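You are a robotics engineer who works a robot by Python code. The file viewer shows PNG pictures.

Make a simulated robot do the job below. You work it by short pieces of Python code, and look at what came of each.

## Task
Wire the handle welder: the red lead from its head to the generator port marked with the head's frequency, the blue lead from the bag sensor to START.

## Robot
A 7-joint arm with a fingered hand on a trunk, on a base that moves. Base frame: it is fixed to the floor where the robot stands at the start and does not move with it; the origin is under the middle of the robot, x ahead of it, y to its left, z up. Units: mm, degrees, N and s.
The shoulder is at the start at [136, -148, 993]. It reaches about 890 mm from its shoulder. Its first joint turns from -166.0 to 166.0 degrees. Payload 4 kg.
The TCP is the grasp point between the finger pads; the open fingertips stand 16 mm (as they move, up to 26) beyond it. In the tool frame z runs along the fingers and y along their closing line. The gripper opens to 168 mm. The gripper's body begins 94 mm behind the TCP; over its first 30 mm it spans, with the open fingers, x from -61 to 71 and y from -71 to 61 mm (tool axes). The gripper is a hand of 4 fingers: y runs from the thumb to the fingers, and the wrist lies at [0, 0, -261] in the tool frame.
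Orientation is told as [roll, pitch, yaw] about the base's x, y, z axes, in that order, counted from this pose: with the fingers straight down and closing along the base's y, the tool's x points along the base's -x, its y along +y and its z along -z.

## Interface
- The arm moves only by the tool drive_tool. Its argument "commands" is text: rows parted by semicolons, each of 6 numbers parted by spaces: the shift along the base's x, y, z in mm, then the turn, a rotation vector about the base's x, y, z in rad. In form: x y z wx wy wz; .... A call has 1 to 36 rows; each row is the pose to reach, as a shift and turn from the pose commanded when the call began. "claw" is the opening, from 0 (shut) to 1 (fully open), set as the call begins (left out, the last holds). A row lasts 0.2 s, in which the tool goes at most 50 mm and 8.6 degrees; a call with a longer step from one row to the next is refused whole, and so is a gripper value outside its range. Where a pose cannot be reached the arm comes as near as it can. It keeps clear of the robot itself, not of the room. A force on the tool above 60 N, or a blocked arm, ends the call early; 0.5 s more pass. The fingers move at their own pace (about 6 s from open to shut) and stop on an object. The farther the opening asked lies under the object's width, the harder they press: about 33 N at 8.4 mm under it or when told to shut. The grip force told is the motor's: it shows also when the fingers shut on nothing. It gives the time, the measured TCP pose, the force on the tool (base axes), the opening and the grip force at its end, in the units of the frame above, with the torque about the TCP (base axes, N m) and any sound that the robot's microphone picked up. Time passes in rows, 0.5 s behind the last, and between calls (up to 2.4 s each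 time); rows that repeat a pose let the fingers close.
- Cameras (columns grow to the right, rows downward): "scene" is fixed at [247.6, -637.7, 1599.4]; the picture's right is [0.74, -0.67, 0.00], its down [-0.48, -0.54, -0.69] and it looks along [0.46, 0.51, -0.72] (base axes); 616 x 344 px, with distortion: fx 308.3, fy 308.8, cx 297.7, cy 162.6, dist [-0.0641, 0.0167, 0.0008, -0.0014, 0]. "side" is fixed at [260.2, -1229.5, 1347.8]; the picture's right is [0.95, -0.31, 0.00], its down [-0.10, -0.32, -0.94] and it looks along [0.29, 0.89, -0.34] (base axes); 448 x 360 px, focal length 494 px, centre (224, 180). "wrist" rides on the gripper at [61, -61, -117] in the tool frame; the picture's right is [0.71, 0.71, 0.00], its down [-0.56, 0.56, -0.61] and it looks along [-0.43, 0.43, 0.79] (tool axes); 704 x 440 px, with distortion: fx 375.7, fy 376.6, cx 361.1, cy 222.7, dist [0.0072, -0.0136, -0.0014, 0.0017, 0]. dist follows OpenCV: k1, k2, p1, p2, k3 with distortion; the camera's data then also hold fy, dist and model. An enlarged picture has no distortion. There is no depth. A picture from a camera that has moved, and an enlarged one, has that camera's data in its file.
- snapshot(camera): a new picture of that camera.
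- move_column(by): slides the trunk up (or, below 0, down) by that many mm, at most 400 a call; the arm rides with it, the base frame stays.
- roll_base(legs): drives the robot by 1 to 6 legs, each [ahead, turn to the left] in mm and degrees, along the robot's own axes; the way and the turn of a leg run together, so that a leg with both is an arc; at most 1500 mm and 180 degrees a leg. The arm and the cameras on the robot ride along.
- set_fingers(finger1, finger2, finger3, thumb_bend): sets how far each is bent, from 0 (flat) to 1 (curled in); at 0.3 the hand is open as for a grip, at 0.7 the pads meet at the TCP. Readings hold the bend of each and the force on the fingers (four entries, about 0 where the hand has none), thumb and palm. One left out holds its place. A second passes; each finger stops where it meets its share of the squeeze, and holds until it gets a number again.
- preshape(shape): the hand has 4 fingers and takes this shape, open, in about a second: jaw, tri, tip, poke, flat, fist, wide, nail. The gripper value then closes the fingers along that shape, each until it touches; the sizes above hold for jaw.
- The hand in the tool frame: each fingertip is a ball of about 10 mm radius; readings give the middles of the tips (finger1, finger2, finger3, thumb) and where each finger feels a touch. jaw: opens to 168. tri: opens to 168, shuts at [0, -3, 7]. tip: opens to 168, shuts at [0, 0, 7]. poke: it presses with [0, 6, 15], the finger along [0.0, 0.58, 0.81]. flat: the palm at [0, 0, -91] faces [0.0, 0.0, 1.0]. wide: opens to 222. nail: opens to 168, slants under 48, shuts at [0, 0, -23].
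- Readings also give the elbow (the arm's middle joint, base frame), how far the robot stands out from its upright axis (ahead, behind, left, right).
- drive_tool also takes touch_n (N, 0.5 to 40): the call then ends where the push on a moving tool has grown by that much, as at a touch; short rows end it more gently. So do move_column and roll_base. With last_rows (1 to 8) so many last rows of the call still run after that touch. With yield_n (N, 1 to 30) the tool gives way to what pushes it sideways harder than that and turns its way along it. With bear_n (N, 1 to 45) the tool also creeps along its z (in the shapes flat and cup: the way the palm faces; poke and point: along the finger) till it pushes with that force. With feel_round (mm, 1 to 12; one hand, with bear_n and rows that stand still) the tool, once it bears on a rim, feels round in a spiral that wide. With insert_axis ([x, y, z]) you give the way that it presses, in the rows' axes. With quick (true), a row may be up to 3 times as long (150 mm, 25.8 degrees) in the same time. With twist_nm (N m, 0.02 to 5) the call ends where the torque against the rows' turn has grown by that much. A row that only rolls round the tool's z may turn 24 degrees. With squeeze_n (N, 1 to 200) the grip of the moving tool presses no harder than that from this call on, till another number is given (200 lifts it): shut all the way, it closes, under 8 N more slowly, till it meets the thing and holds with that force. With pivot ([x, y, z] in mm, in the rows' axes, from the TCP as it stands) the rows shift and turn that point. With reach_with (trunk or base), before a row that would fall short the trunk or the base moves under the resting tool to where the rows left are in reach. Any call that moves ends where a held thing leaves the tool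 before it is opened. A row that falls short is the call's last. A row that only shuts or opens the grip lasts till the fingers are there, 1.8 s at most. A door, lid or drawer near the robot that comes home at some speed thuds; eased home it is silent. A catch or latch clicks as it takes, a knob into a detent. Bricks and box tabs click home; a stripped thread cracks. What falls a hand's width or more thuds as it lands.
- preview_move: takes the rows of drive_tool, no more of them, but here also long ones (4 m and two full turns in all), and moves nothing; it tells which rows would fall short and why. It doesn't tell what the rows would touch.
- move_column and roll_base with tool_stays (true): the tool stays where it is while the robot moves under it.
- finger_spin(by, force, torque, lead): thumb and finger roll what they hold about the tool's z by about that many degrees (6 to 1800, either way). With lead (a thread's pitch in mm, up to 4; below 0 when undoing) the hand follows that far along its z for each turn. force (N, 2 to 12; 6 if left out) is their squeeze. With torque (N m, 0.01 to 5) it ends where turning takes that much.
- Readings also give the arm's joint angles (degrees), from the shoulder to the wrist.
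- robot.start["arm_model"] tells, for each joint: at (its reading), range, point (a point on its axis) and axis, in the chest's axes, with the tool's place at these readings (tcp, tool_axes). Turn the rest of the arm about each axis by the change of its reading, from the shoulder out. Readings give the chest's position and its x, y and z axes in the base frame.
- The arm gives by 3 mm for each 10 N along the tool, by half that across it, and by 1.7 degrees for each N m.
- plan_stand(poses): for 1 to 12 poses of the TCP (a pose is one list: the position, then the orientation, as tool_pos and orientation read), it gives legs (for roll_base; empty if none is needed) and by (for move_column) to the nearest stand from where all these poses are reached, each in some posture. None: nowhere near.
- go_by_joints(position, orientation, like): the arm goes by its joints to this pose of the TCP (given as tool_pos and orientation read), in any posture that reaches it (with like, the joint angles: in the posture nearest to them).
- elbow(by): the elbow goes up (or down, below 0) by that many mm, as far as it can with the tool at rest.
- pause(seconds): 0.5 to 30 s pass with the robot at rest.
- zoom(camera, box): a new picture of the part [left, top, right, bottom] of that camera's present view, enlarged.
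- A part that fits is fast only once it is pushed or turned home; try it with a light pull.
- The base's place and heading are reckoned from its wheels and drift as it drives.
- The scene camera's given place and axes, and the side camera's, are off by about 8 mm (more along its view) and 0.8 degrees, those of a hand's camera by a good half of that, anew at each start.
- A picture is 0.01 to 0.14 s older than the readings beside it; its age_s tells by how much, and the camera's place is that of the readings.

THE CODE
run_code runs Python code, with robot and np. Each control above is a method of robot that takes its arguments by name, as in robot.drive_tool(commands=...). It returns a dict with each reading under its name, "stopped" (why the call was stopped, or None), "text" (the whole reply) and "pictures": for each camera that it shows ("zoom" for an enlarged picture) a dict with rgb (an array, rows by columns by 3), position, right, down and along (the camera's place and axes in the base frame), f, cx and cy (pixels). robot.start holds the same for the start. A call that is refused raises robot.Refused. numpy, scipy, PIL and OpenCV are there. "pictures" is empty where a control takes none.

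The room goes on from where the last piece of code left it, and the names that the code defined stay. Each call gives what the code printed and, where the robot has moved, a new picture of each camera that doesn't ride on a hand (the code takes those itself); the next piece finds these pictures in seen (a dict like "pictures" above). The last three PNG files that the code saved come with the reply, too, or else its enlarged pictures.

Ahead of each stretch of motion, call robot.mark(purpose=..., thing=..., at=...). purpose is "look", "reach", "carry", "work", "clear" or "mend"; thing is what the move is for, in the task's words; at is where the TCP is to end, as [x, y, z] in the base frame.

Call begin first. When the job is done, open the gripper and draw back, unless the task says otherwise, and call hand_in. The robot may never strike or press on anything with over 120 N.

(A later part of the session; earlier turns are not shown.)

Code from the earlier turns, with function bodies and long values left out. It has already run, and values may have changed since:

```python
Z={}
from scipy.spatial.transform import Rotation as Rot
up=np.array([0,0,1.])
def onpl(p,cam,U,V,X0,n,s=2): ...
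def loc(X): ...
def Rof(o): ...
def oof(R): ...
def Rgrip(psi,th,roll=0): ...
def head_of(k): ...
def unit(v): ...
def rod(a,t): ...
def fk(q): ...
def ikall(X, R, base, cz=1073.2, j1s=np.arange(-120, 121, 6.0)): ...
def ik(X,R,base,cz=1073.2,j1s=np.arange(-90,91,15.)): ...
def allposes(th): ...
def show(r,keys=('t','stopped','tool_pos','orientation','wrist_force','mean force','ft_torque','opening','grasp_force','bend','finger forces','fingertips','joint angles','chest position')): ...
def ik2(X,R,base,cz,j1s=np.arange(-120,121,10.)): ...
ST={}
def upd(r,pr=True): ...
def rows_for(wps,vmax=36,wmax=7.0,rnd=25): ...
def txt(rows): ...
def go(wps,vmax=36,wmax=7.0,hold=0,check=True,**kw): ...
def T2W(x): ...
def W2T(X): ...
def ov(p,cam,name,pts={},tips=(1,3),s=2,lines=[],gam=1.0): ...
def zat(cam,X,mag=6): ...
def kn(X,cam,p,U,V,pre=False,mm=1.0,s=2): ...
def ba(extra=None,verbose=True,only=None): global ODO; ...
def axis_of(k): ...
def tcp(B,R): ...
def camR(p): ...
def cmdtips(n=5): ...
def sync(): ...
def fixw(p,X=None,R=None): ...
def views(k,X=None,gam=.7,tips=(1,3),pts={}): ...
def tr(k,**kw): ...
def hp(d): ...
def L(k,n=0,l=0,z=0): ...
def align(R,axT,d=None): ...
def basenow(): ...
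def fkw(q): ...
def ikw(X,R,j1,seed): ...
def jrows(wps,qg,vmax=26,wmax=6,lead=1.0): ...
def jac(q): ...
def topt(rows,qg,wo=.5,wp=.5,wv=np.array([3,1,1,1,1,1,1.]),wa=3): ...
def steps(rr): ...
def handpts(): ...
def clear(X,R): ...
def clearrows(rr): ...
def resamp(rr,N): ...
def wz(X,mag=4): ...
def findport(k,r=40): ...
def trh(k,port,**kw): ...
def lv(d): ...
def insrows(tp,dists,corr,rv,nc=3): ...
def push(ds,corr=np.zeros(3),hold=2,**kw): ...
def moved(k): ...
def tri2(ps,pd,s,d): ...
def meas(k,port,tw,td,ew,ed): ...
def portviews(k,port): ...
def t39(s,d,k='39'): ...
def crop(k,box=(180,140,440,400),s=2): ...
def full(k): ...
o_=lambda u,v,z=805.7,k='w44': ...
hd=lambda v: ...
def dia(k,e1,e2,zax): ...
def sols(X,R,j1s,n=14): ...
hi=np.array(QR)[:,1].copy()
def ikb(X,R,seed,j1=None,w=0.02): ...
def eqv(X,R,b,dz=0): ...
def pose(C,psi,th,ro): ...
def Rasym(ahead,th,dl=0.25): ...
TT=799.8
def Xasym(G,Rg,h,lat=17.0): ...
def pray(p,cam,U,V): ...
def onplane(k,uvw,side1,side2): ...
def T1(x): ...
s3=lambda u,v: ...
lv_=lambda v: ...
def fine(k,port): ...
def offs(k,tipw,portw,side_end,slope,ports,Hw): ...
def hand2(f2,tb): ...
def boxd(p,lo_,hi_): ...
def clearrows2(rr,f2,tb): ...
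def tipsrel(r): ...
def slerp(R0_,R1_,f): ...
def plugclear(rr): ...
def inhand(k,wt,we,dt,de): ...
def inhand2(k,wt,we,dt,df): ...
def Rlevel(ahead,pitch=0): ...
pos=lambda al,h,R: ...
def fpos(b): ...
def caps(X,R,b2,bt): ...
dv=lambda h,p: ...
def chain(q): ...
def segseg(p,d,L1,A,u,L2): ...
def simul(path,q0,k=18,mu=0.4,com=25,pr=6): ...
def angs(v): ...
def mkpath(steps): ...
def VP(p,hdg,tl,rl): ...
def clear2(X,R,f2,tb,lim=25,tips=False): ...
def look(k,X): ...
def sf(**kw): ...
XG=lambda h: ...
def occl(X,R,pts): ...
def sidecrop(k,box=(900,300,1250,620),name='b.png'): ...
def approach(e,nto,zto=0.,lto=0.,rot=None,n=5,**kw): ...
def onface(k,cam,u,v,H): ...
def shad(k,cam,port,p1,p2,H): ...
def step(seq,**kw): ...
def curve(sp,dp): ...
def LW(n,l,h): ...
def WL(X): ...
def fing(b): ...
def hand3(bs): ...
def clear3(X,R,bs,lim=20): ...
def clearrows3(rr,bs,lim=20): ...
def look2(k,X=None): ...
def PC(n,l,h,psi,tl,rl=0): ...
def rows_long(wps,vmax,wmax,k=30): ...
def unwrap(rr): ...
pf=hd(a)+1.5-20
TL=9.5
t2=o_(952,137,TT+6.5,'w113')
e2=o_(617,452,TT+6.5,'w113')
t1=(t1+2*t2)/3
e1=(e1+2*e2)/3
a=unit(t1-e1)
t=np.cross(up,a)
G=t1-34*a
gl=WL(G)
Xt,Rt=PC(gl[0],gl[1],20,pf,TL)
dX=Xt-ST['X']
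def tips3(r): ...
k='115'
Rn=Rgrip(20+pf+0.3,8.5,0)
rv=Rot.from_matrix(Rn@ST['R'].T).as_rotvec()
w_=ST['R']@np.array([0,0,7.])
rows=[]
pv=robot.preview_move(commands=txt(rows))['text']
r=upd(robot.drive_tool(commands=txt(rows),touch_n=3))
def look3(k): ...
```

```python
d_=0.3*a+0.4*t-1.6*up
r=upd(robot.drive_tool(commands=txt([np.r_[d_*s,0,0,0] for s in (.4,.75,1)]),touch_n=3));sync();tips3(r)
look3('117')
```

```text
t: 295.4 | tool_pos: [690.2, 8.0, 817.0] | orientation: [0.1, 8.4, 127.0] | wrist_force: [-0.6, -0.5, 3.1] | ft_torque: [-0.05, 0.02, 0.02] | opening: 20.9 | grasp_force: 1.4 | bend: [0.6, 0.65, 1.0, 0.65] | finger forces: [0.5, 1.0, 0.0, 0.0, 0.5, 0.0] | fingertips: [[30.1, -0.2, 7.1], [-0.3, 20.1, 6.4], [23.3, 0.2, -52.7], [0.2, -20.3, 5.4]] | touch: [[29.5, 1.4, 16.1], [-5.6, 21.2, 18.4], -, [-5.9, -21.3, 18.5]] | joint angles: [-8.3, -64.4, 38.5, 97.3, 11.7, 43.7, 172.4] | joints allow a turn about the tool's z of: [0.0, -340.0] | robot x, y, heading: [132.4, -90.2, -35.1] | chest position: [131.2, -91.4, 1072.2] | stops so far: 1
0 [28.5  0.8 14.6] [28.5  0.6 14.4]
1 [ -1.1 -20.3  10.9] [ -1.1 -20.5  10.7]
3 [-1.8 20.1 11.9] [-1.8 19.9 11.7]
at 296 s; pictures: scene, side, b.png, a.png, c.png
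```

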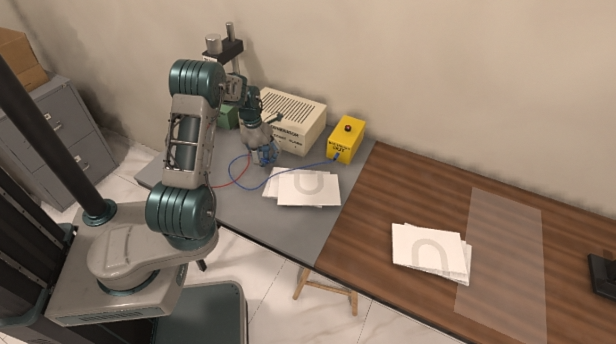

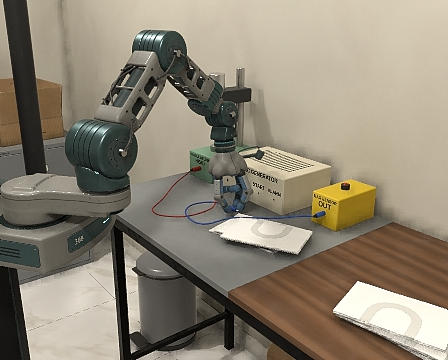

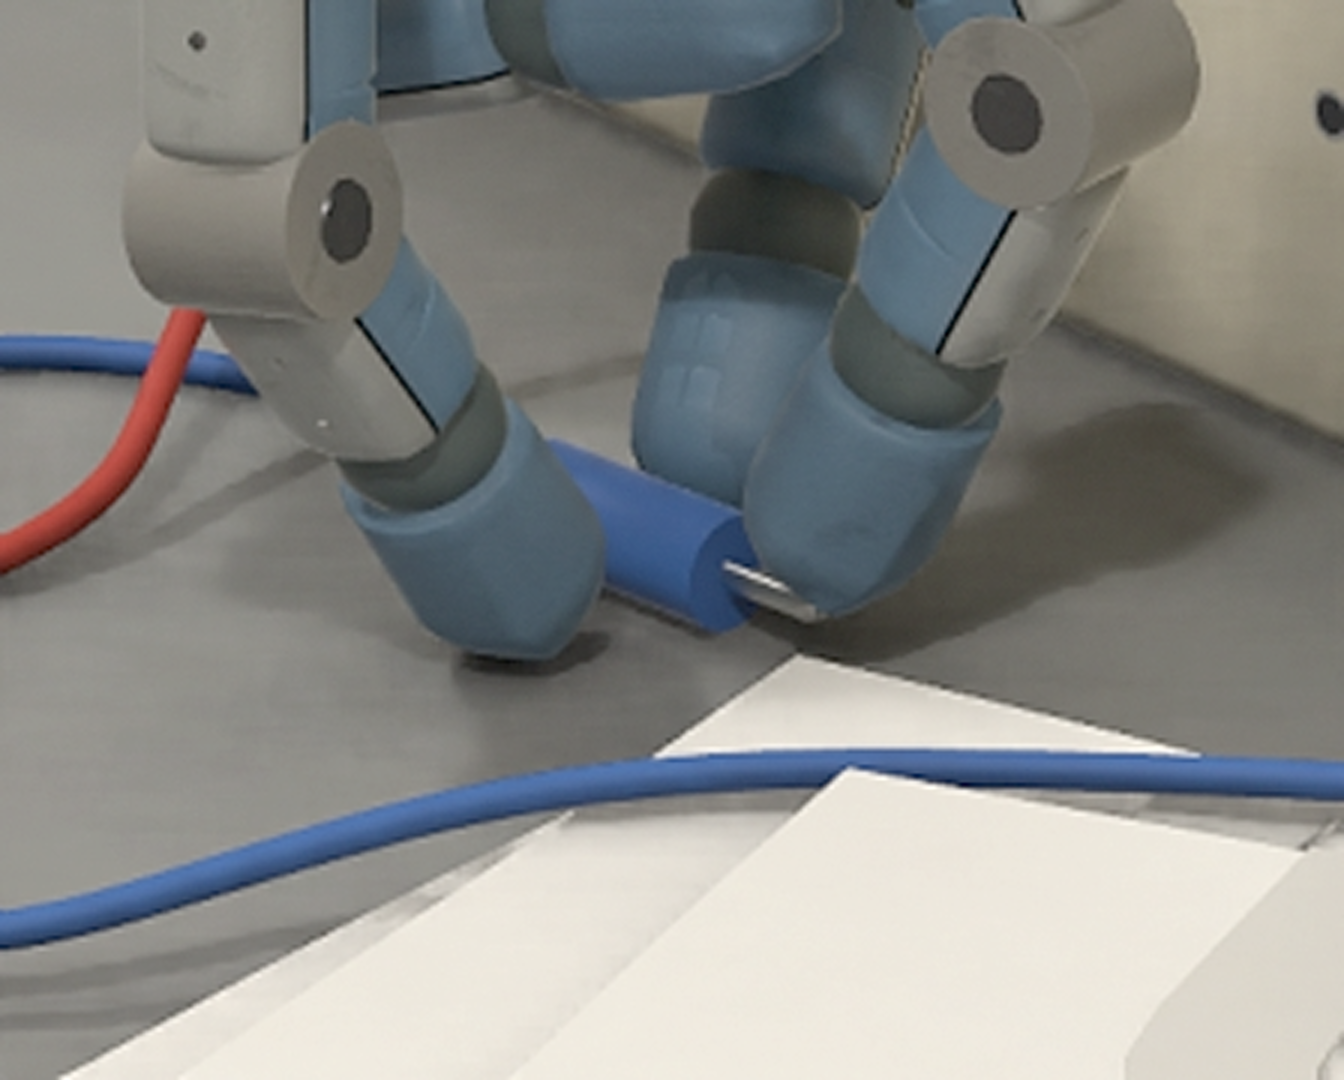

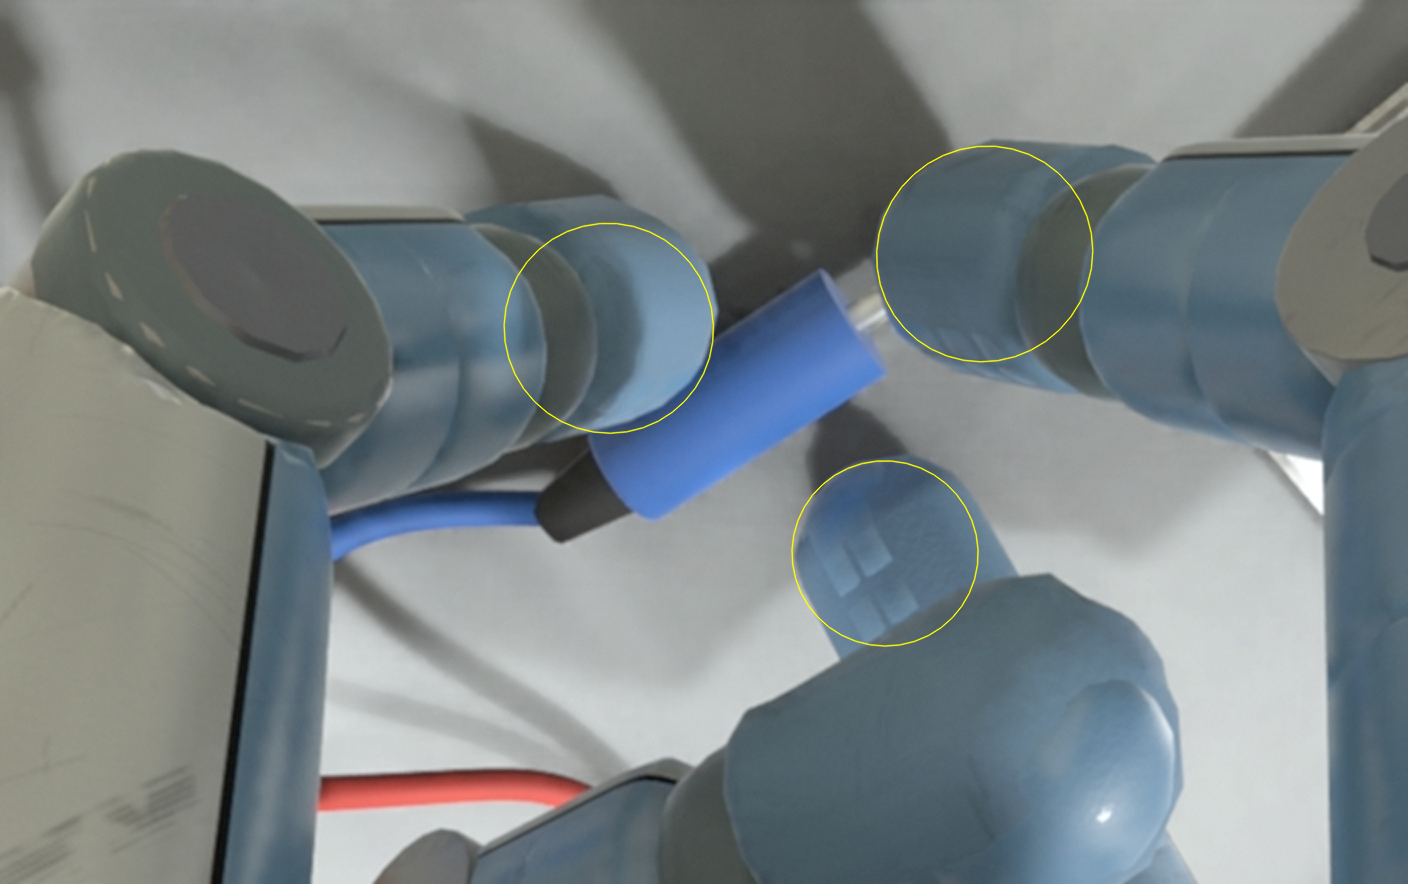

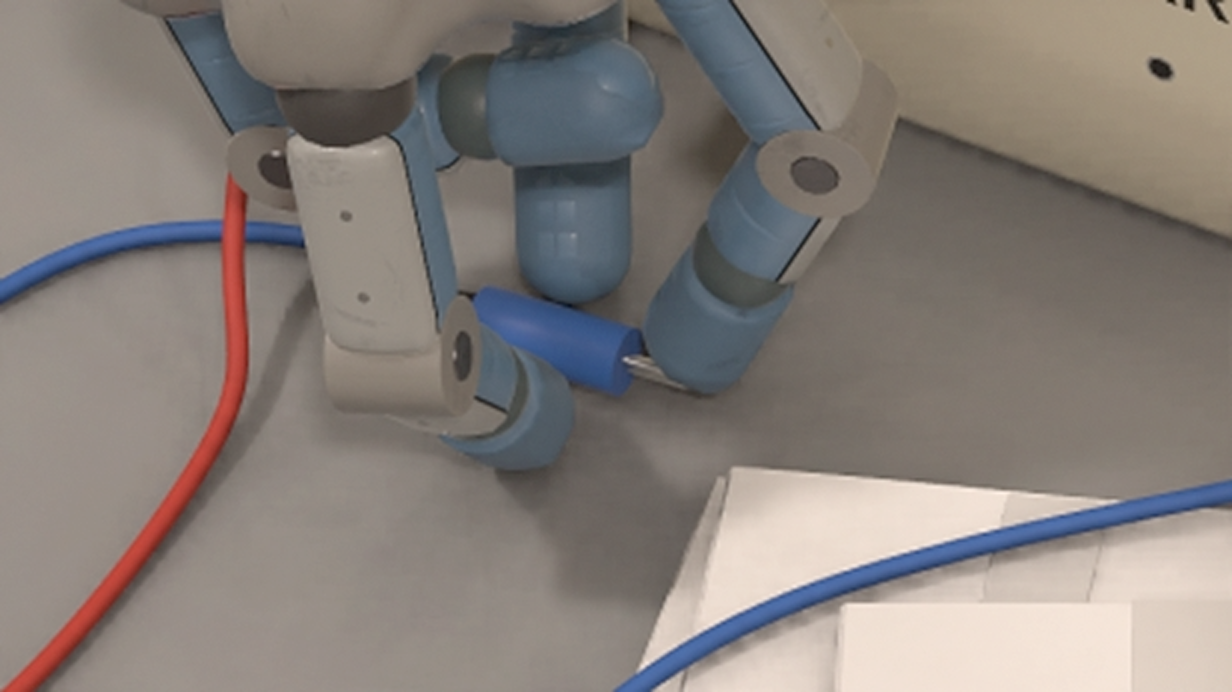

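```python
def axis_ws(k,w1,w2,top,bot):
    # side: mid line between the top and bottom edges
    f=lambda L,x:L[0][1]+(x-L[0][0])*(L[1][1]-L[0][1])/(L[1][0]-L[0][0])
    p1=(600,(f(top,600)+f(bot,600))/2);p2=(740,(f(top,740)+f(bot,740))/2)
    A=onplane(k,w1,s3(*p1),s3(*p2));B=onplane(k,w2,s3(*p1),s3(*p2))
    rel=lambda B:np.round([(B-G)@a,(B-G)@t,B[2]-TT],1)
    print(k,rel(A),rel(B),'len %.1f pitch %.1f hd %.1f'%(np.linalg.norm(A-B),np.degrees(np.arcsin(unit(A-B)[2])),hd(A-B)));return A,B
axis_ws('115',(879,250),(623,490),((610,480),(790,527)),((560,583),(770,645)))
axis_ws('116',(891,277),(627,528),((572,448),(760,515)),((598,582),(762,647)))
A_,B_=axis_ws('117',(853,322),(549,523),((552,440),(742,512)),((605,585),(715,632)))
zz=zat('side',G+5*a,20);Z['d117b']=zz;ov(zz,'side','b.png',tips=(),s=3,gam=.6)
zz=zat('scene',G+5*a,18);ov(zz,'scene','c.png',tips=(),gam=.6)
```

```text
115 [20.9  0.3  6.1] [-18.6  -0.    6. ] len 39.6 pitch 0.2 hd -54.2
116 [19.7  0.3  5.9] [-18.7   0.5   8.9] len 38.6 pitch -4.4 hd -54.9
117 [13.8  0.4  5.9] [-24.5   6.8   6.1] len 38.9 pitch -0.3 hd -64.0
at 296 s; pictures: b.png, c.png
```

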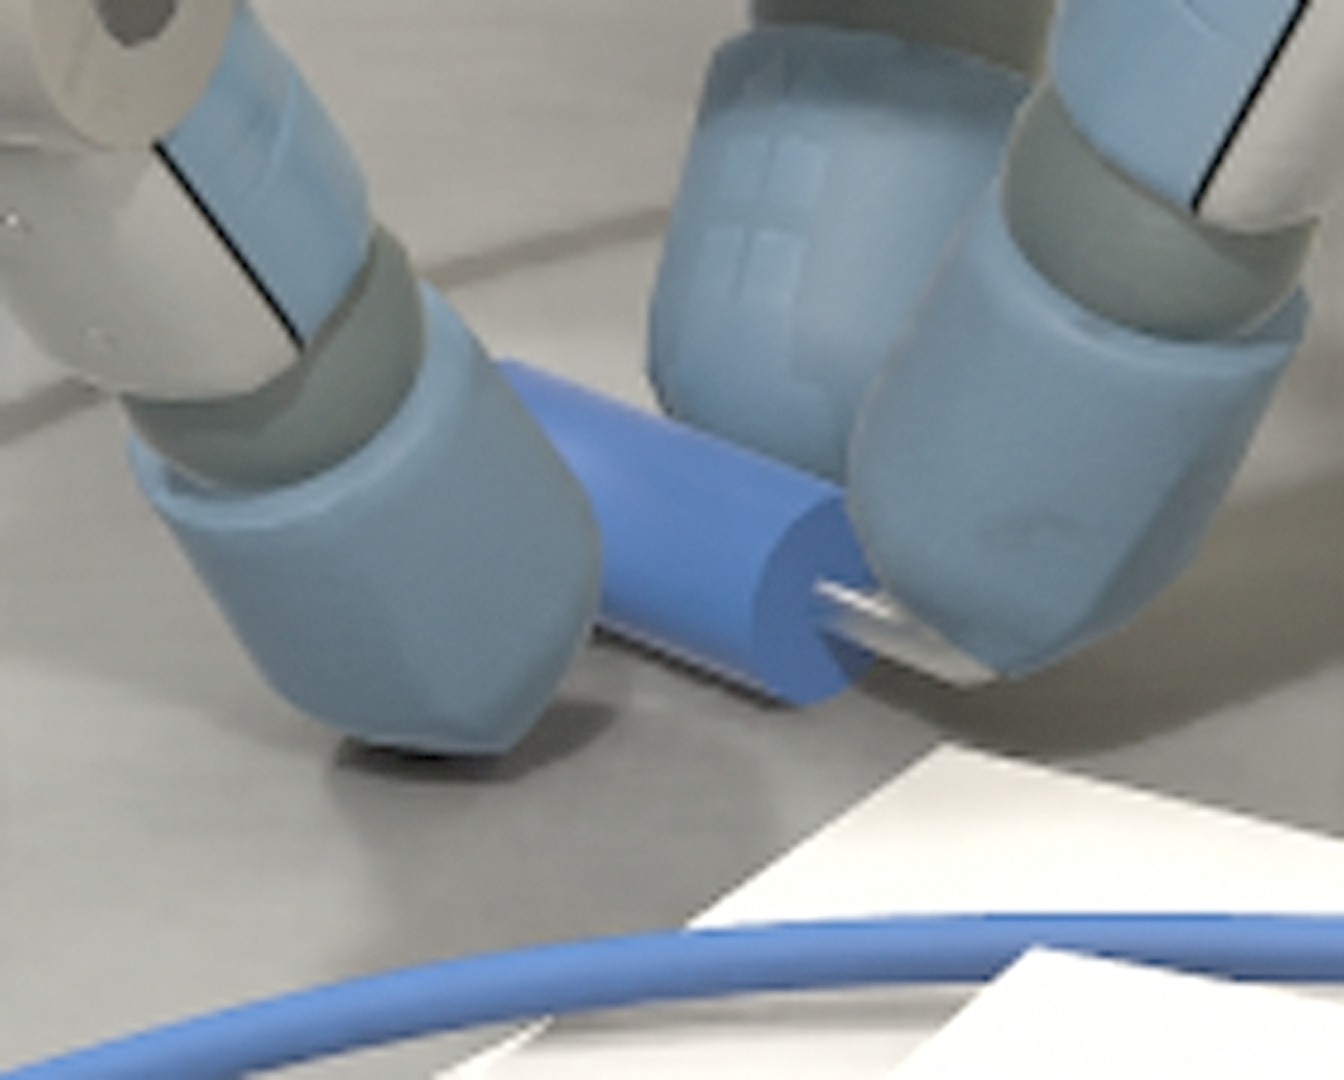

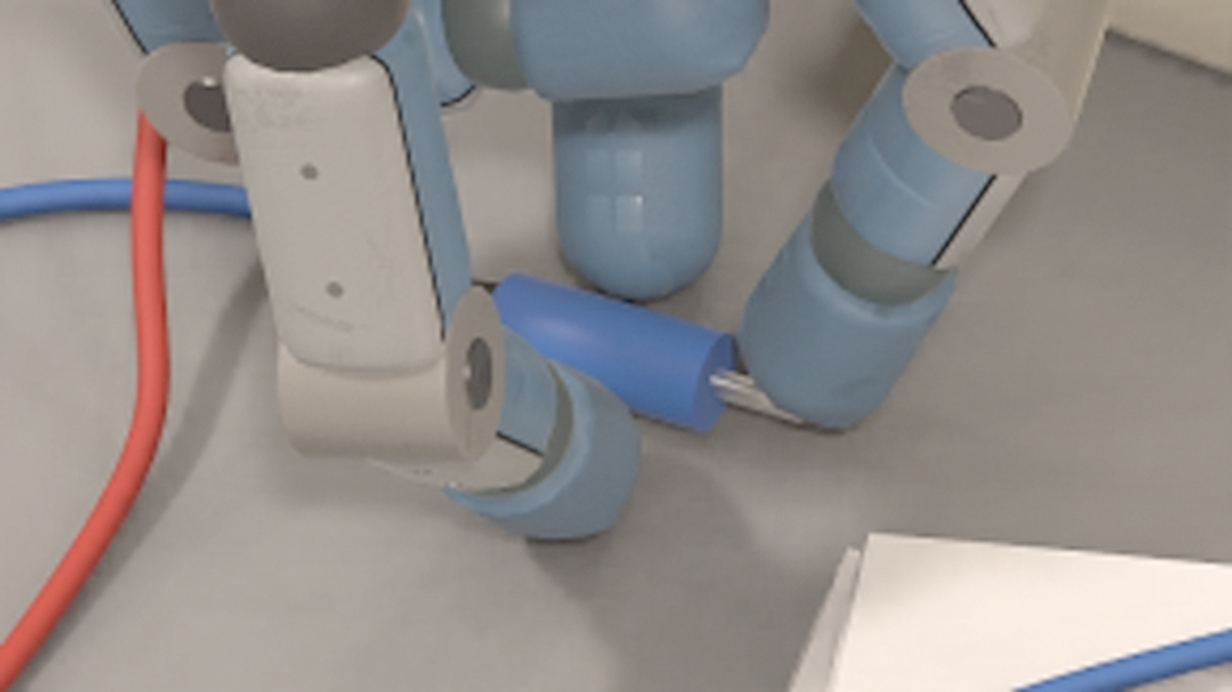

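```python
sf(finger2=0.672,thumb_bend=0.666)
Rn=Rgrip(20+pf-0.5,2.0,0);rv=Rot.from_matrix(Rn@ST['R'].T).as_rotvec();w_=ST['R']@np.array([0,0,7.])
rows=[]
for u_,v_ in ((.4,.05),(.8,.2),(1,.45),(1,.7),(1,.9),(1,1)):
    rows.append(np.r_[u_*(-1.2*a-0.4*t)-0.1*v_*up+w_-Rot.from_rotvec(rv*v_).apply(w_),rv*v_])
pv=robot.preview_move(commands=txt(rows))['text'];print(pv[:60]);assert pv.startswith('every row')
r=upd(robot.drive_tool(commands=txt(rows),touch_n=4));sync();tips3(r)
look3('118')
```

```text
{'finger2': 0.672, 'thumb_bend': 0.666} t 297.2 bend [0.6, 0.67, 1.0, 0.66] F [0.0, 2.4, 0.0, 0.0, 1.2, 0.0] f2 [-0.1 15.   6.7] th [ -0.5 -18.7   7. ] f3 [ 23.3   0.2 -52.7] dist 33.7 ['touch: [-, [-6.4, 16.9, 19.2], -, [-6.3, -19.3, 18.3]]']
every row is in reach
fingertips at the last pose, as now be
t: 298.7 | tool_pos: [689.3, 8.4, 819.2] | orientation: [0.1, 6.1, 126.9] | wrist_force: [0.1, -0.7, 0.1] | ft_torque: [0.01, 0.0, 0.04] | opening: 20.9 | grasp_force: 0.7 | bend: [0.6, 0.65, 1.0, 0.66] | finger forces: [0.2, 0.1, 0.0, 0.0, 0.0, 0.0] | fingertips: [[31.1, 0.1, 6.8], [0.6, 19.3, 6.9], [23.3, 0.2, -52.7], [-0.5, -18.7, 7.0]] | joint angles: [-12.8, -57.0, 36.1, 101.0, 8.2, 42.4, 172.1] | joints allow a turn about the tool's z of: [0.0, -340.0] | robot x, y, heading: [132.4, -90.2, -35.1] | chest position: [131.2, -91.3, 1071.9] | stops so far: 1 | stopped in row 3: the held thing left the tool; the commanded pose is now the measured one
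0 [28.5 -0.  15.9] [29.1 -0.9 14.9]
1 [ -1.3 -20.   12.6] [ -0.7 -20.9  11.6]
3 [-3.3 18.  12.4] [-2.8 17.1 11.4]
at 299 s; pictures: scene, side, b.png, a.png, c.png
```

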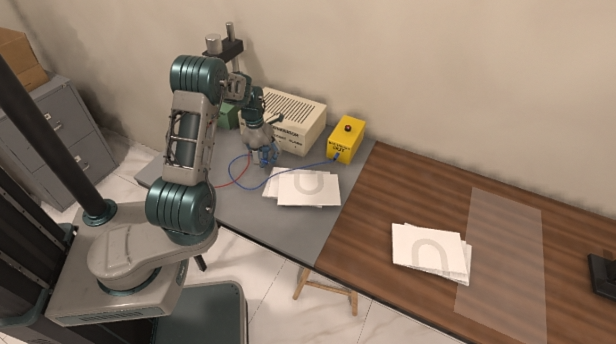

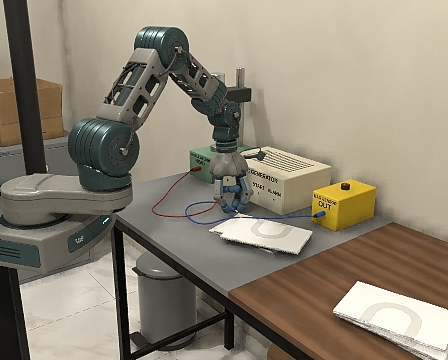

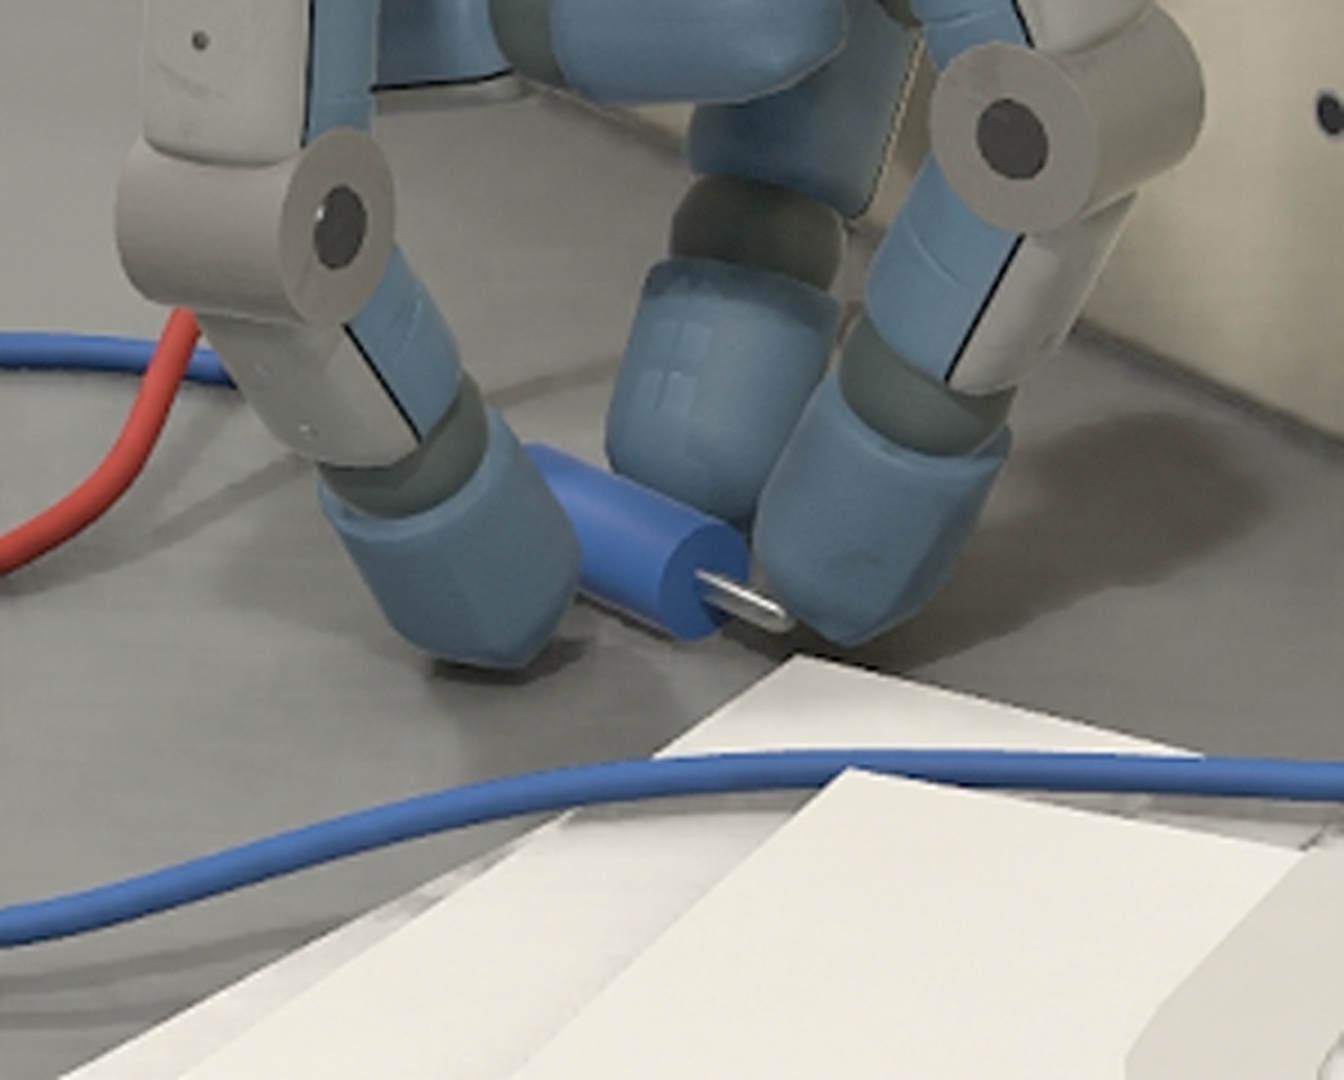

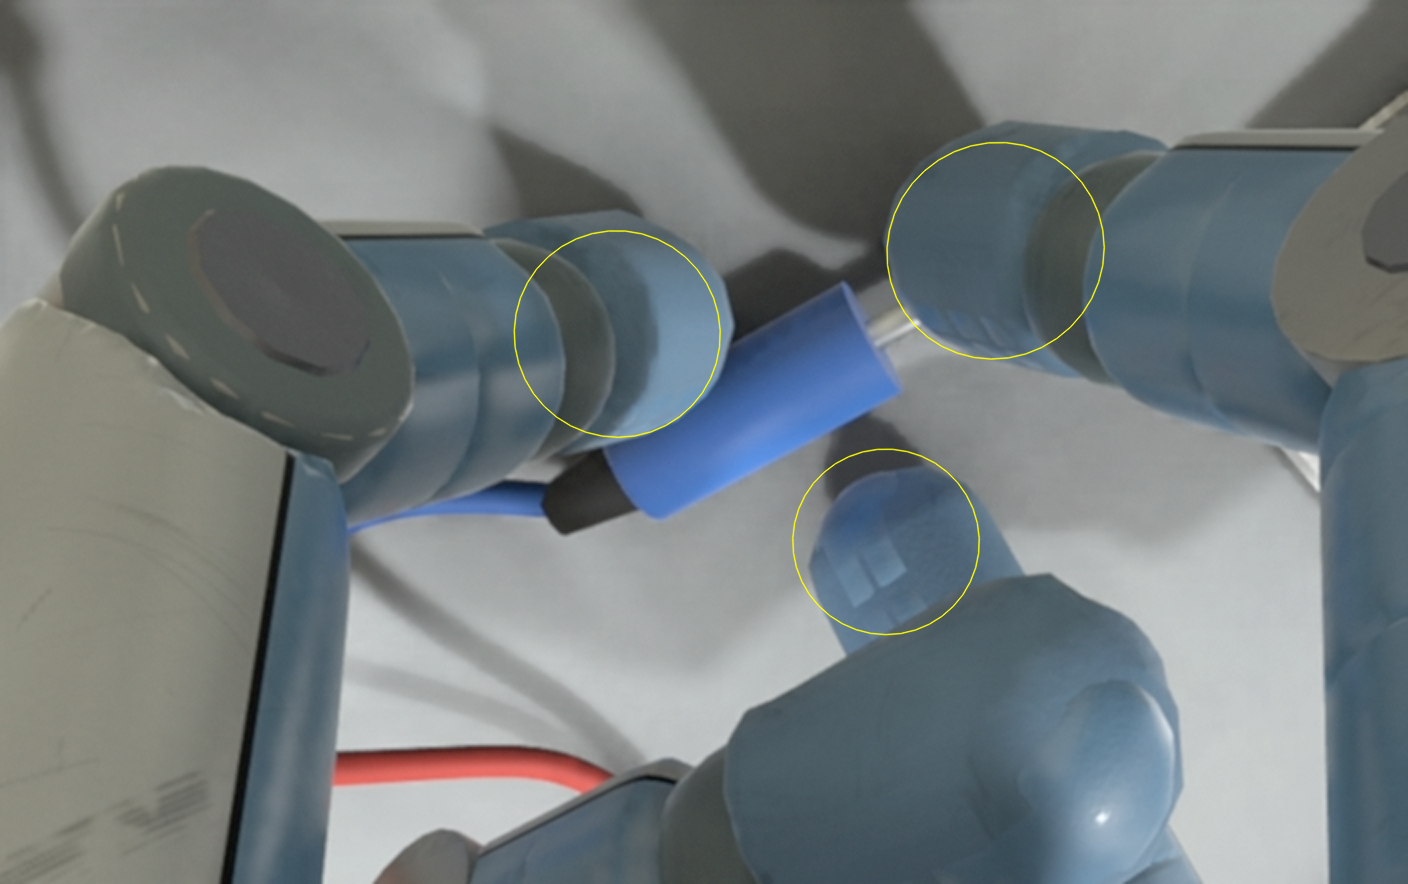

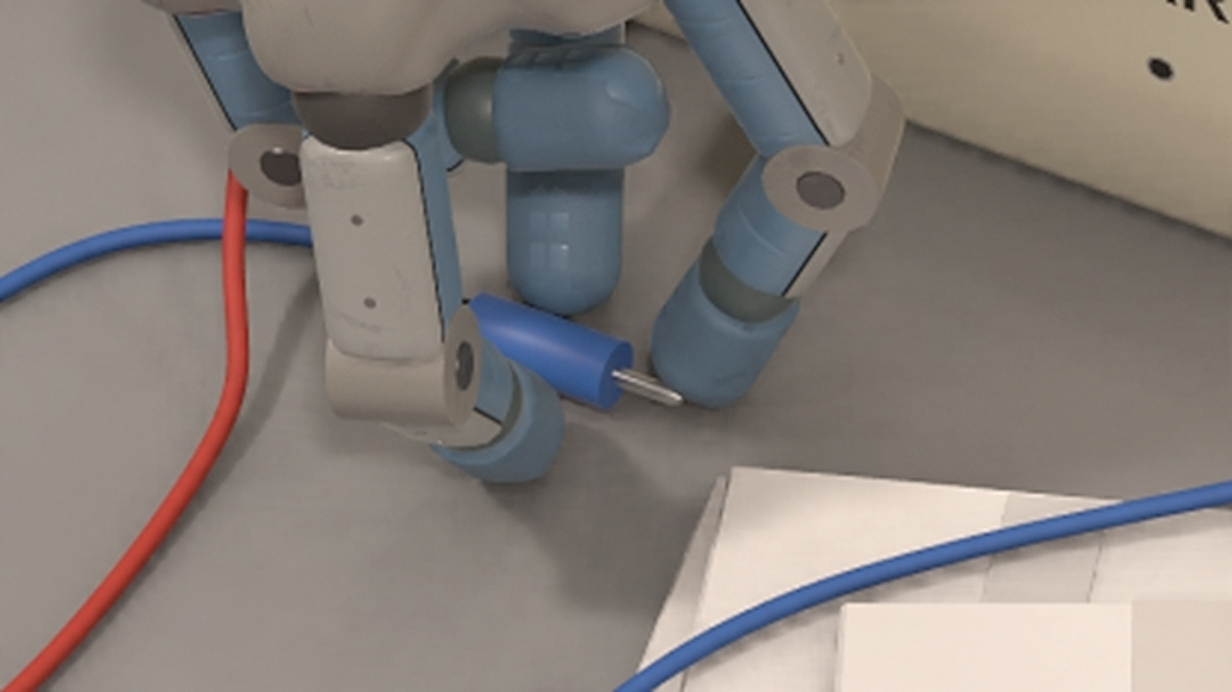

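```python
A_,B_=axis_ws('118',(873,337),(553,513),((545,447),(725,520)),((585,593),(685,640)))
a3=unit((A_-B_)*[1,1,0]);t3=A_+13.5*a3;print(WL(t3),WL(B_))
# stored views: hand poses
for k in Z:
    if k[0]=='w' and 'R' in Z[k]:
        R_=np.array(Z[k]['R']);X_=np.array(Z[k]['X']);print(k,np.round(WL(X_)),'tilt %.0f'%np.degrees(np.arcsin(R_[2,0])),'roll %.0f'%np.degrees(np.arctan2(-R_[2,1],-R_[2,2])),'hd %.0f'%hd(R_[:,0]),end=' | ')
zz=zat('scene',LW(-130,-40,5),5);Z['s118b']=zz;ov(zz,'scene','c.png',tips=(),gam=.7)
```

```text
118 [13.4 -3.8  6.4] [-25.2   5.2   6.1] len 39.5 pitch 0.5 hd -67.6
[-85.99 -89.09   6.43] [-88.21 -36.09   6.1 ]
w6 [-285. -357.   23.] tilt 40 roll -0 hd 109 | w7 [-280. -353.   18.] tilt 40 roll -0 hd 116 | w8 [-280. -353.   18.] tilt 40 roll -0 hd 117 | w9 [-280. -353.   63.] tilt 40 roll -0 hd 117 | w10 [-95. -96.  73.] tilt 40 roll 0 hd 32 | w11 [-74. -23.  59.] tilt 40 roll 0 hd 21 | w12 [-61.   3.  52.] tilt 40 roll 0 hd 18 | w13 [-41.   4.  52.] tilt 40 roll 0 hd 17 | w14 [-34.   3.  53.] tilt 40 roll -0 hd 17 | w15 [-34.   3.  53.] tilt 40 roll 0 hd 17 | w16 [-43.   1.  45.] tilt 40 roll 0 hd 17 | w17 [-43.   4.  46.] tilt 40 roll -0 hd 17 | w18 [-36.   4.  45.] tilt 40 roll -0 hd 17 | w19 [-64.   1.  44.] tilt 40 roll -0 hd 17 | w20 [-55.   1.  45.] tilt 39 roll 0 hd 17 | w21 [-45.   1.  45.] tilt 40 roll -0 hd 17 | w22 [-50.   1.  45.] tilt 39 roll -0 hd 17 | w23 [-33.   1.  45.] tilt 39 roll 0 hd 17 | w24 [-42.   1.  45.] tilt 39 roll -0 hd 17 | w25 [-47.   1.  45.] tilt 40 roll -0 hd 17 | w26 [-342. -344.  101.] tilt 39 roll -0 hd 141 | w27 [-343. -344.   18.] tilt 39 roll 0 hd 141 | w28 [-324. -344.   63.] tilt 39 roll 0 hd 141 | w29 [-117.  164.   67.] tilt 35 roll -11 hd 42 | w30 [-117.  164.   67.] tilt 36 roll -11 hd 43 | w31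 [-125.  129.   19.] tilt 37 roll 0 hd 69 | w32 [-116.  139.   46.] tilt 37 roll -0 hd 69 | w33 [-56. 221.  47.] tilt 41 roll -17 hd 25 | w34 [-54. 223.  47.] tilt 43 roll -26 hd 33 | w35 [-35. 223.  47.] tilt 43 roll -26 hd 33 | w36 [-64. 220.  45.] tilt 38 roll -23 hd 35 | w37 [-34. 220.  46.] tilt 38 roll -23 hd 35 | w38 [-45. 219.  45.] tilt 39 roll -23 hd 35 | w40 [-120.   16.   26.] tilt 41 roll -0 hd -33 | w41 [-120.   16.   26.] tilt 41 roll -0 hd -33 | w42 [-99. -16.  18.] tilt 41 roll -0 hd -33 | w43 [-98. -16.  17.] tilt 41 roll -0 hd -33 | w44 [-117.   10.   24.] tilt 41 roll -0 hd -33 | w45 [-106.   -5.   18.] tilt 34 roll -0 hd -36 | w46 [-105.   -5.   16.] tilt 35 roll -0 hd -36 | w47 [-106.   -5.   18.] tilt 35 roll 1 hd -37 | w48 [-106.   -4.   19.] tilt 34 roll 1 hd -37 | w49 [-106.   -4.   18.] tilt 35 roll 1 hd -37 | w50 [-106.   -4.   21.] tilt 35 roll 1 hd -37 | w51 [-107.   -7.   11.] tilt 35 roll 1 hd -37 | w52 [-108.   -9.   15.] tilt 35 roll 1 hd -38 | w53 [-106.   -5.   18.] tilt 35 roll 1 hd -37 | w54 [-120.   14.   18.] tilt 35 roll 1 hd -11 | w55 [-129.   -0.   27.] tilt 29 roll 29 hd -26 | w56 [-127.   -8.    6.] tilt 32 roll 27 hd -23 | w57 [-126.   -7.    3.] tilt 32 roll 28 hd -23 | w58 [-125.   -5.    6.] tilt 32 roll 29 hd -23 | w59 [-127.   -3.   12.] tilt 32 roll 29 hd -23 | w60 [-124.   -6.   57.] tilt 32 roll 29 hd -23 | w61 [  -5. -296.   48.] tilt 29 roll -13 hd 35 | w62 [   6. -297.   49.] tilt 30 roll -13 hd 36 | w63 [  14. -297.   50.] tilt 30 roll -13 hd 36 | w64 [  14. -297.   50.] tilt 30 roll -13 hd 36 | w65 [  -5. -323.   28.] tilt 16 roll 28 hd -10 | w66 [  -5. -323.    5.] tilt 16 roll 28 hd -11 | w67 [  -6. -323.    5.] tilt 16 roll 28 hd -11 | w68 [  -6. -322.   20.] tilt 16 roll 28 hd -11 | w69 [  -8. -325.    6.] tilt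 17 roll 25 hd -12 | w70 [  -5. -327.   20.] tilt 17 roll 25 hd -12 | w71 [  34. -261.  110.] tilt 34 roll 22 hd -25 | w72 [  36. -261.   93.] tilt 34 roll 22 hd -25 | w73 [  47. -272.   99.] tilt 48 roll 23 hd -26 | w74 [  48. -273.   98.] tilt 53 roll 23 hd -26 | w75 [  34. -263.   88.] tilt 41 roll 27 hd -28 | w76 [   4. -308.   47.] tilt 28 roll -17 hd 45 | w78 [ -10. -306.   33.] tilt 44 roll -4 hd 16 | w79 [ -10. -306.   33.] tilt 44 roll -4 hd 16 | w80 [ -11. -290.   21.] tilt 34 roll -0 hd 3 | w81 [ -14. -288.   18.] tilt 34 roll 1 hd 3 | w82 [ -14. -288.   18.] tilt 34 roll 1 hd 3 | w83 [  -8. -284.   34.] tilt 34 roll 1 hd 3 | w84 [  -6. -287.   51.] tilt 40 roll -26 hd 34 | w85 [  -0. -288.   51.] tilt 41 roll -27 hd 36 | w86 [   1. -289.   50.] tilt 41 roll -27 hd 36 | w87 [   3. -289.   51.] tilt 41 roll -27 hd 36 | w88 [   5. -289.   51.] tilt 41 roll -27 hd 36 | w89 [   8. -289.   51.] tilt 41 roll -27 hd 36 | w90 [   8. -291.   41.] tilt 41 roll -27 hd 34 | w91 [   8. -291.   41.] tilt 41 roll -27 hd 34 | w92 [  12. -287.   46.] tilt 32 roll -25 hd 27 | w93 [  17. -287.   46.] tilt 32 roll -25 hd 27 | w94 [  -4. -287.   45.] tilt 32 roll -25 hd 27 | w95 [   7. -287.   45.] tilt 32 roll -25 hd 26 | w96 [  -4. -287.   45.] tilt 32 roll -25 hd 27 | w97 [  -4. -287.   44.] tilt 32 roll -25 hd 27 | w98 [   3. -287.   44.] tilt 32 roll -24 hd 26 | w99 [  11. -285.   45.] tilt 31 roll -25 hd 26 | w100 [   1. -288.   44.] tilt 32 roll -25 hd 27 | w101 [  -2. -288.   44.] tilt 32 roll -25 hd 27 | w102 [-77. -48.  26.] tilt 46 roll -4 hd 97 | w103 [-75.  -1.  18.] tilt 46 roll -3 hd 96 | w104 [-75.  -1.  18.] tilt 46 roll -3 hd 96 | w105 [-75.  -1.  18.] tilt 46 roll -3 hd 96 | w106 [-80. -36.  19.] tilt 33 roll -1 hd 104 | w107 [-77. -15.  18.] tilt 33 roll -0 hd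 105 | w108 [-80. -37.  18.] tilt 30 roll 0 hd 110 | w109 [-80. -55.  20.] tilt 21 roll -0 hd 120 | w110 [-83. -57.  19.] tilt 20 roll -1 hd 122 | w111 [-86. -71.  20.] tilt 6 roll 0 hd 151 | w112 [-84. -70.  20.] tilt 5 roll -0 hd 164 | w113 [-87. -60.  36.] tilt 10 roll -0 hd -53 | w114 [-87. -60.  36.] tilt 10 roll -0 hd -53 | w115 [-87. -61.  27.] tilt 10 roll -0 hd -53 | w116 [-88. -60.  19.] tilt 8 roll -0 hd -53 | w117 [-87. -60.  17.] tilt 8 roll -0 hd -53 | w118 [-89. -60.  18.] tilt 6 roll -0 hd -53 |
at 299 s; pictures: c.png
```

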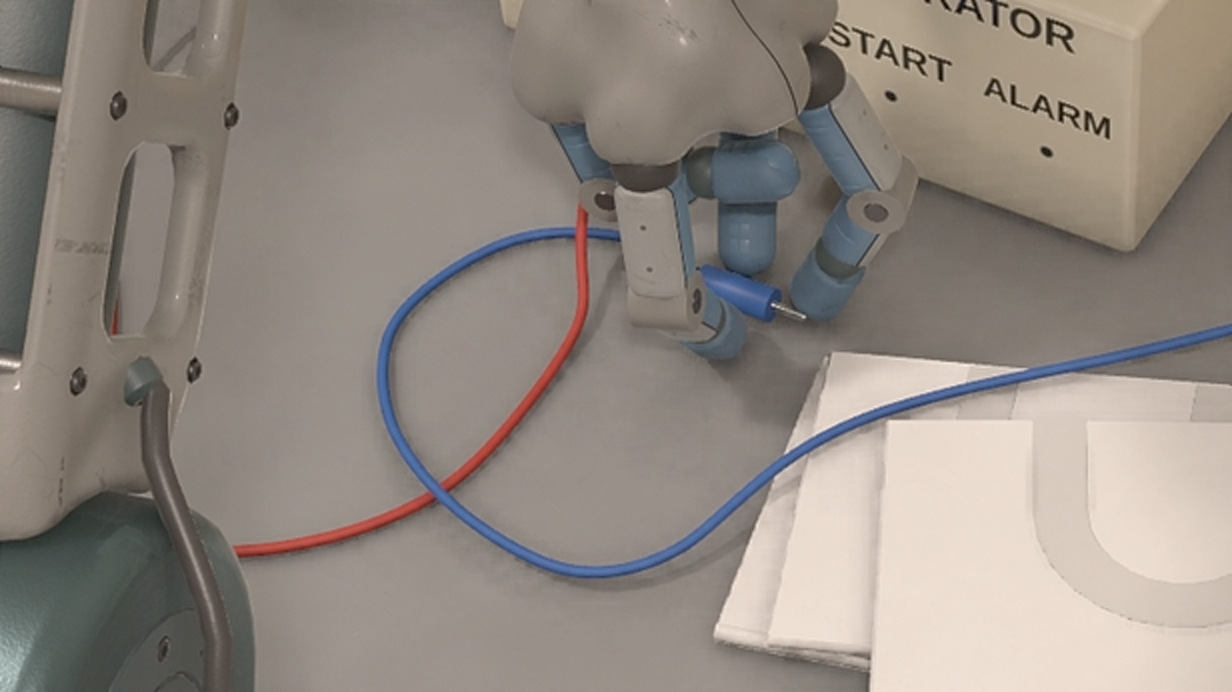

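```python
qn=np.array(ST['r']['joint angles']);print(qn,ST['r']['elbow'])
G3=t3-32*a3;g3=WL(G3)
hi0=hi.copy();hi[6]=260
for nm,(X_,R_) in {'t3 -67':PC(g3[0],g3[1],13,-87,3),'t3 -53':PC(g3[0],g3[1],13,-73,3),'asym':PC(g3[0],g3[1],13,-87+13,32,23)}.items():
    print(nm)
    for j1 in (-60,-45,-30,-15,0,15,25,30,35):
        s2_,e_=ikb(X_,R_,qn,j1=j1);print('  ',j1,np.round(s2_),round(e_,2))
hi[:]=hi0
for dh in (4,8,14):
    X_,R_=PC(g3[0],g3[1],20,-73-dh,3);rr=rows_for([(X_,R_)],10,3);print(dh,robot.preview_move(commands=txt(rr))['text'].split('\n')[0])
```

```text
[-12.8 -57.   36.1 101.    8.2  42.4 172.1] [487.5, -88.4, 1260.3]
t3 -67
   -60 [-60.  11.  29. 113.   4.  37. 168.] 0.01
   -45 [-45. -11.  29. 114.   4.  37. 175.] 0.01
   -30 [-30. -32.  31. 109.   4.  40. 181.] 0.0
   -15 [-15. -52.  36. 101.   4.  44. 186.] 0.0
   0 [ -0. -70.  42.  89.   4.  49. 188.] 0.0
   15 [ 15. -86.  51.  73.   5.  57. 188.] 0.01
   25 [ 25. -96.  58.  59.   7.  63. 187.] 0.02
   30 [  30. -101.   63.   50.    8.   67.  186.] 0.03
   35 [  35. -106.   69.   38.   10.   73.  183.] 0.06
t3 -53
   -60 [-60.  12.  28. 114.   3.  36. 154.] 0.01
   -45 [-45. -10.  28. 115.   4.  36. 161.] 0.01
   -30 [-30. -32.  31. 110.   4.  38. 167.] 0.0
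   -15 [-15. -52.  35. 102.   4.  42. 172.] 0.0
   0 [ -0. -70.  42.  90.   4.  48. 174.] 0.0
   15 [ 15. -86.  50.  74.   5.  55. 174.] 0.01
   25 [ 25. -96.  57.  61.   6.  62. 173.] 0.02
   30 [  30. -101.   62.   52.    7.   66.  172.] 0.03
   35 [  35. -106.   67.   42.    9.   71.  170.] 0.05
asym
   -60 [-60. -18.  29. 142.  35.  -8. 193.] 0.01
   -45 [-45. -42.  30. 138.  37.  -1. 199.] 0.01
   -30 [-30. -63.  33. 131.  38.   6. 201.] 0.01
   -15 [-15. -81.  37. 121.  39.  12. 199.] 0.01
   0 [ -0. -96.  43. 109.  41.  18. 195.] 0.01
   15 [  15. -110.   49.   95.   42.   23.  189.] 0.01
   25 [  25. -119.   54.   85.   43.   26.  184.] 0.01
   30 [  30. -123.   56.   80.   44.   27.  182.] 0.01
   35 [  35. -127.   59.   75.   44.   29.  179.] 0.01
4 every row is in reach
8 every row is in reach
14 every row is in reach
at 299 s; pictures: scene, side
```

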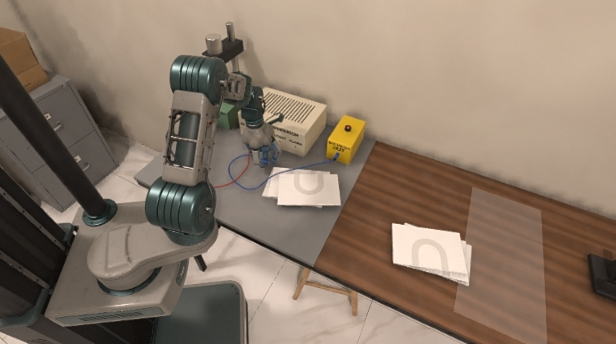

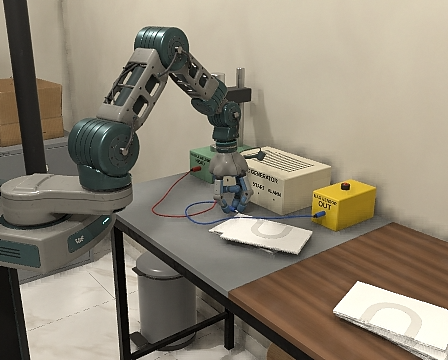

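```python
a=a3.copy();t=np.cross(up,a);Fr=A_.copy();t1=Fr+14*a;G=Fr-25.5*a;gl=WL(G);pf=hd(a)+1-20
wps=[(ST['X']+[0,0,9],ST['R']),PC(gl[0],gl[1],22.5,pf,0.8)]
rr=rows_for(wps,4,1.3,rnd=30);pv=robot.preview_move(commands=txt(rr))['text'];print(len(rr),pv[:50],clearrows3(rr,(.6,.66,1,.66)))
print(ikb(*wps[-1],qn))
assert pv.startswith('every row')
robot.mark(purpose='mend',thing='blue lead, free plug',at=[float(v) for v in PC(gl[0],gl[1],12,pf,0.8)[0]])
r=upd(robot.drive_tool(commands=txt(rr)))
if r['stopped'] is None:
    r=sf(finger1=0.567,finger2=0.667,thumb_bend=0.667)
sync();tips3(r);look3('119')
```

```text
16 every row is in reach
fingertips at the last pose, {'bags': (19.7, 'f1', 0), 'table': (7.6, 'th', 0), 'redcord': (17.4, 'f2tip', 15)}
(array([-51.99,   0.74,  26.96, 113.88,   1.01,  39.05, 172.  ]), np.float64(0.024693101250155468))
t: 302.6 | tool_pos: [687.6, 18.5, 829.9] | orientation: [0.1, 1.1, 113.5] | wrist_force: [-0.4, 0.9, -0.5] | ft_torque: [-0.06, -0.02, 0.02] | opening: 20.8 | grasp_force: 0.1 | bend: [0.6, 0.67, 1.0, 0.66] | finger forces: [0.0, 0.0, 0.1, 0.0, 0.0, 0.0] | fingertips: [[31.1, 0.1, 6.8], [0.2, 15.7, 7.3], [23.3, 0.2, -52.7], [-0.5, -18.7, 7.0]] | joint angles: [-51.1, -1.1, 27.1, 113.8, 1.2, 39.1, 172.7] | joints allow a turn about the tool's z of: [0.0, -360.0] | robot x, y, heading: [132.4, -90.2, -35.1] | chest position: [131.3, -91.1, 1072.4] | stops so far: 1
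{'finger1': 0.567, 'finger2': 0.667, 'thumb_bend': 0.667} t 303.5 bend [0.56, 0.66, 1.0, 0.66] F [0.1, 0.0, 0.0, 0.1, 0.0, 0.1] f2 [-0.7 17.9  7.3] th [ -0.5 -18.7   7. ] f3 [ 23.3   0.2 -52.7] dist 36.6 []
0 [37.2  2.2 24.3] [38.4  1.4 23.7]
1 [ -1.1 -16.5  22.8] [  0.1 -17.3  22.2]
3 [-1.7 20.1 23.1] [-0.4 19.3 22.4]
at 304 s; pictures: scene, side, b.png, a.png, c.png
```

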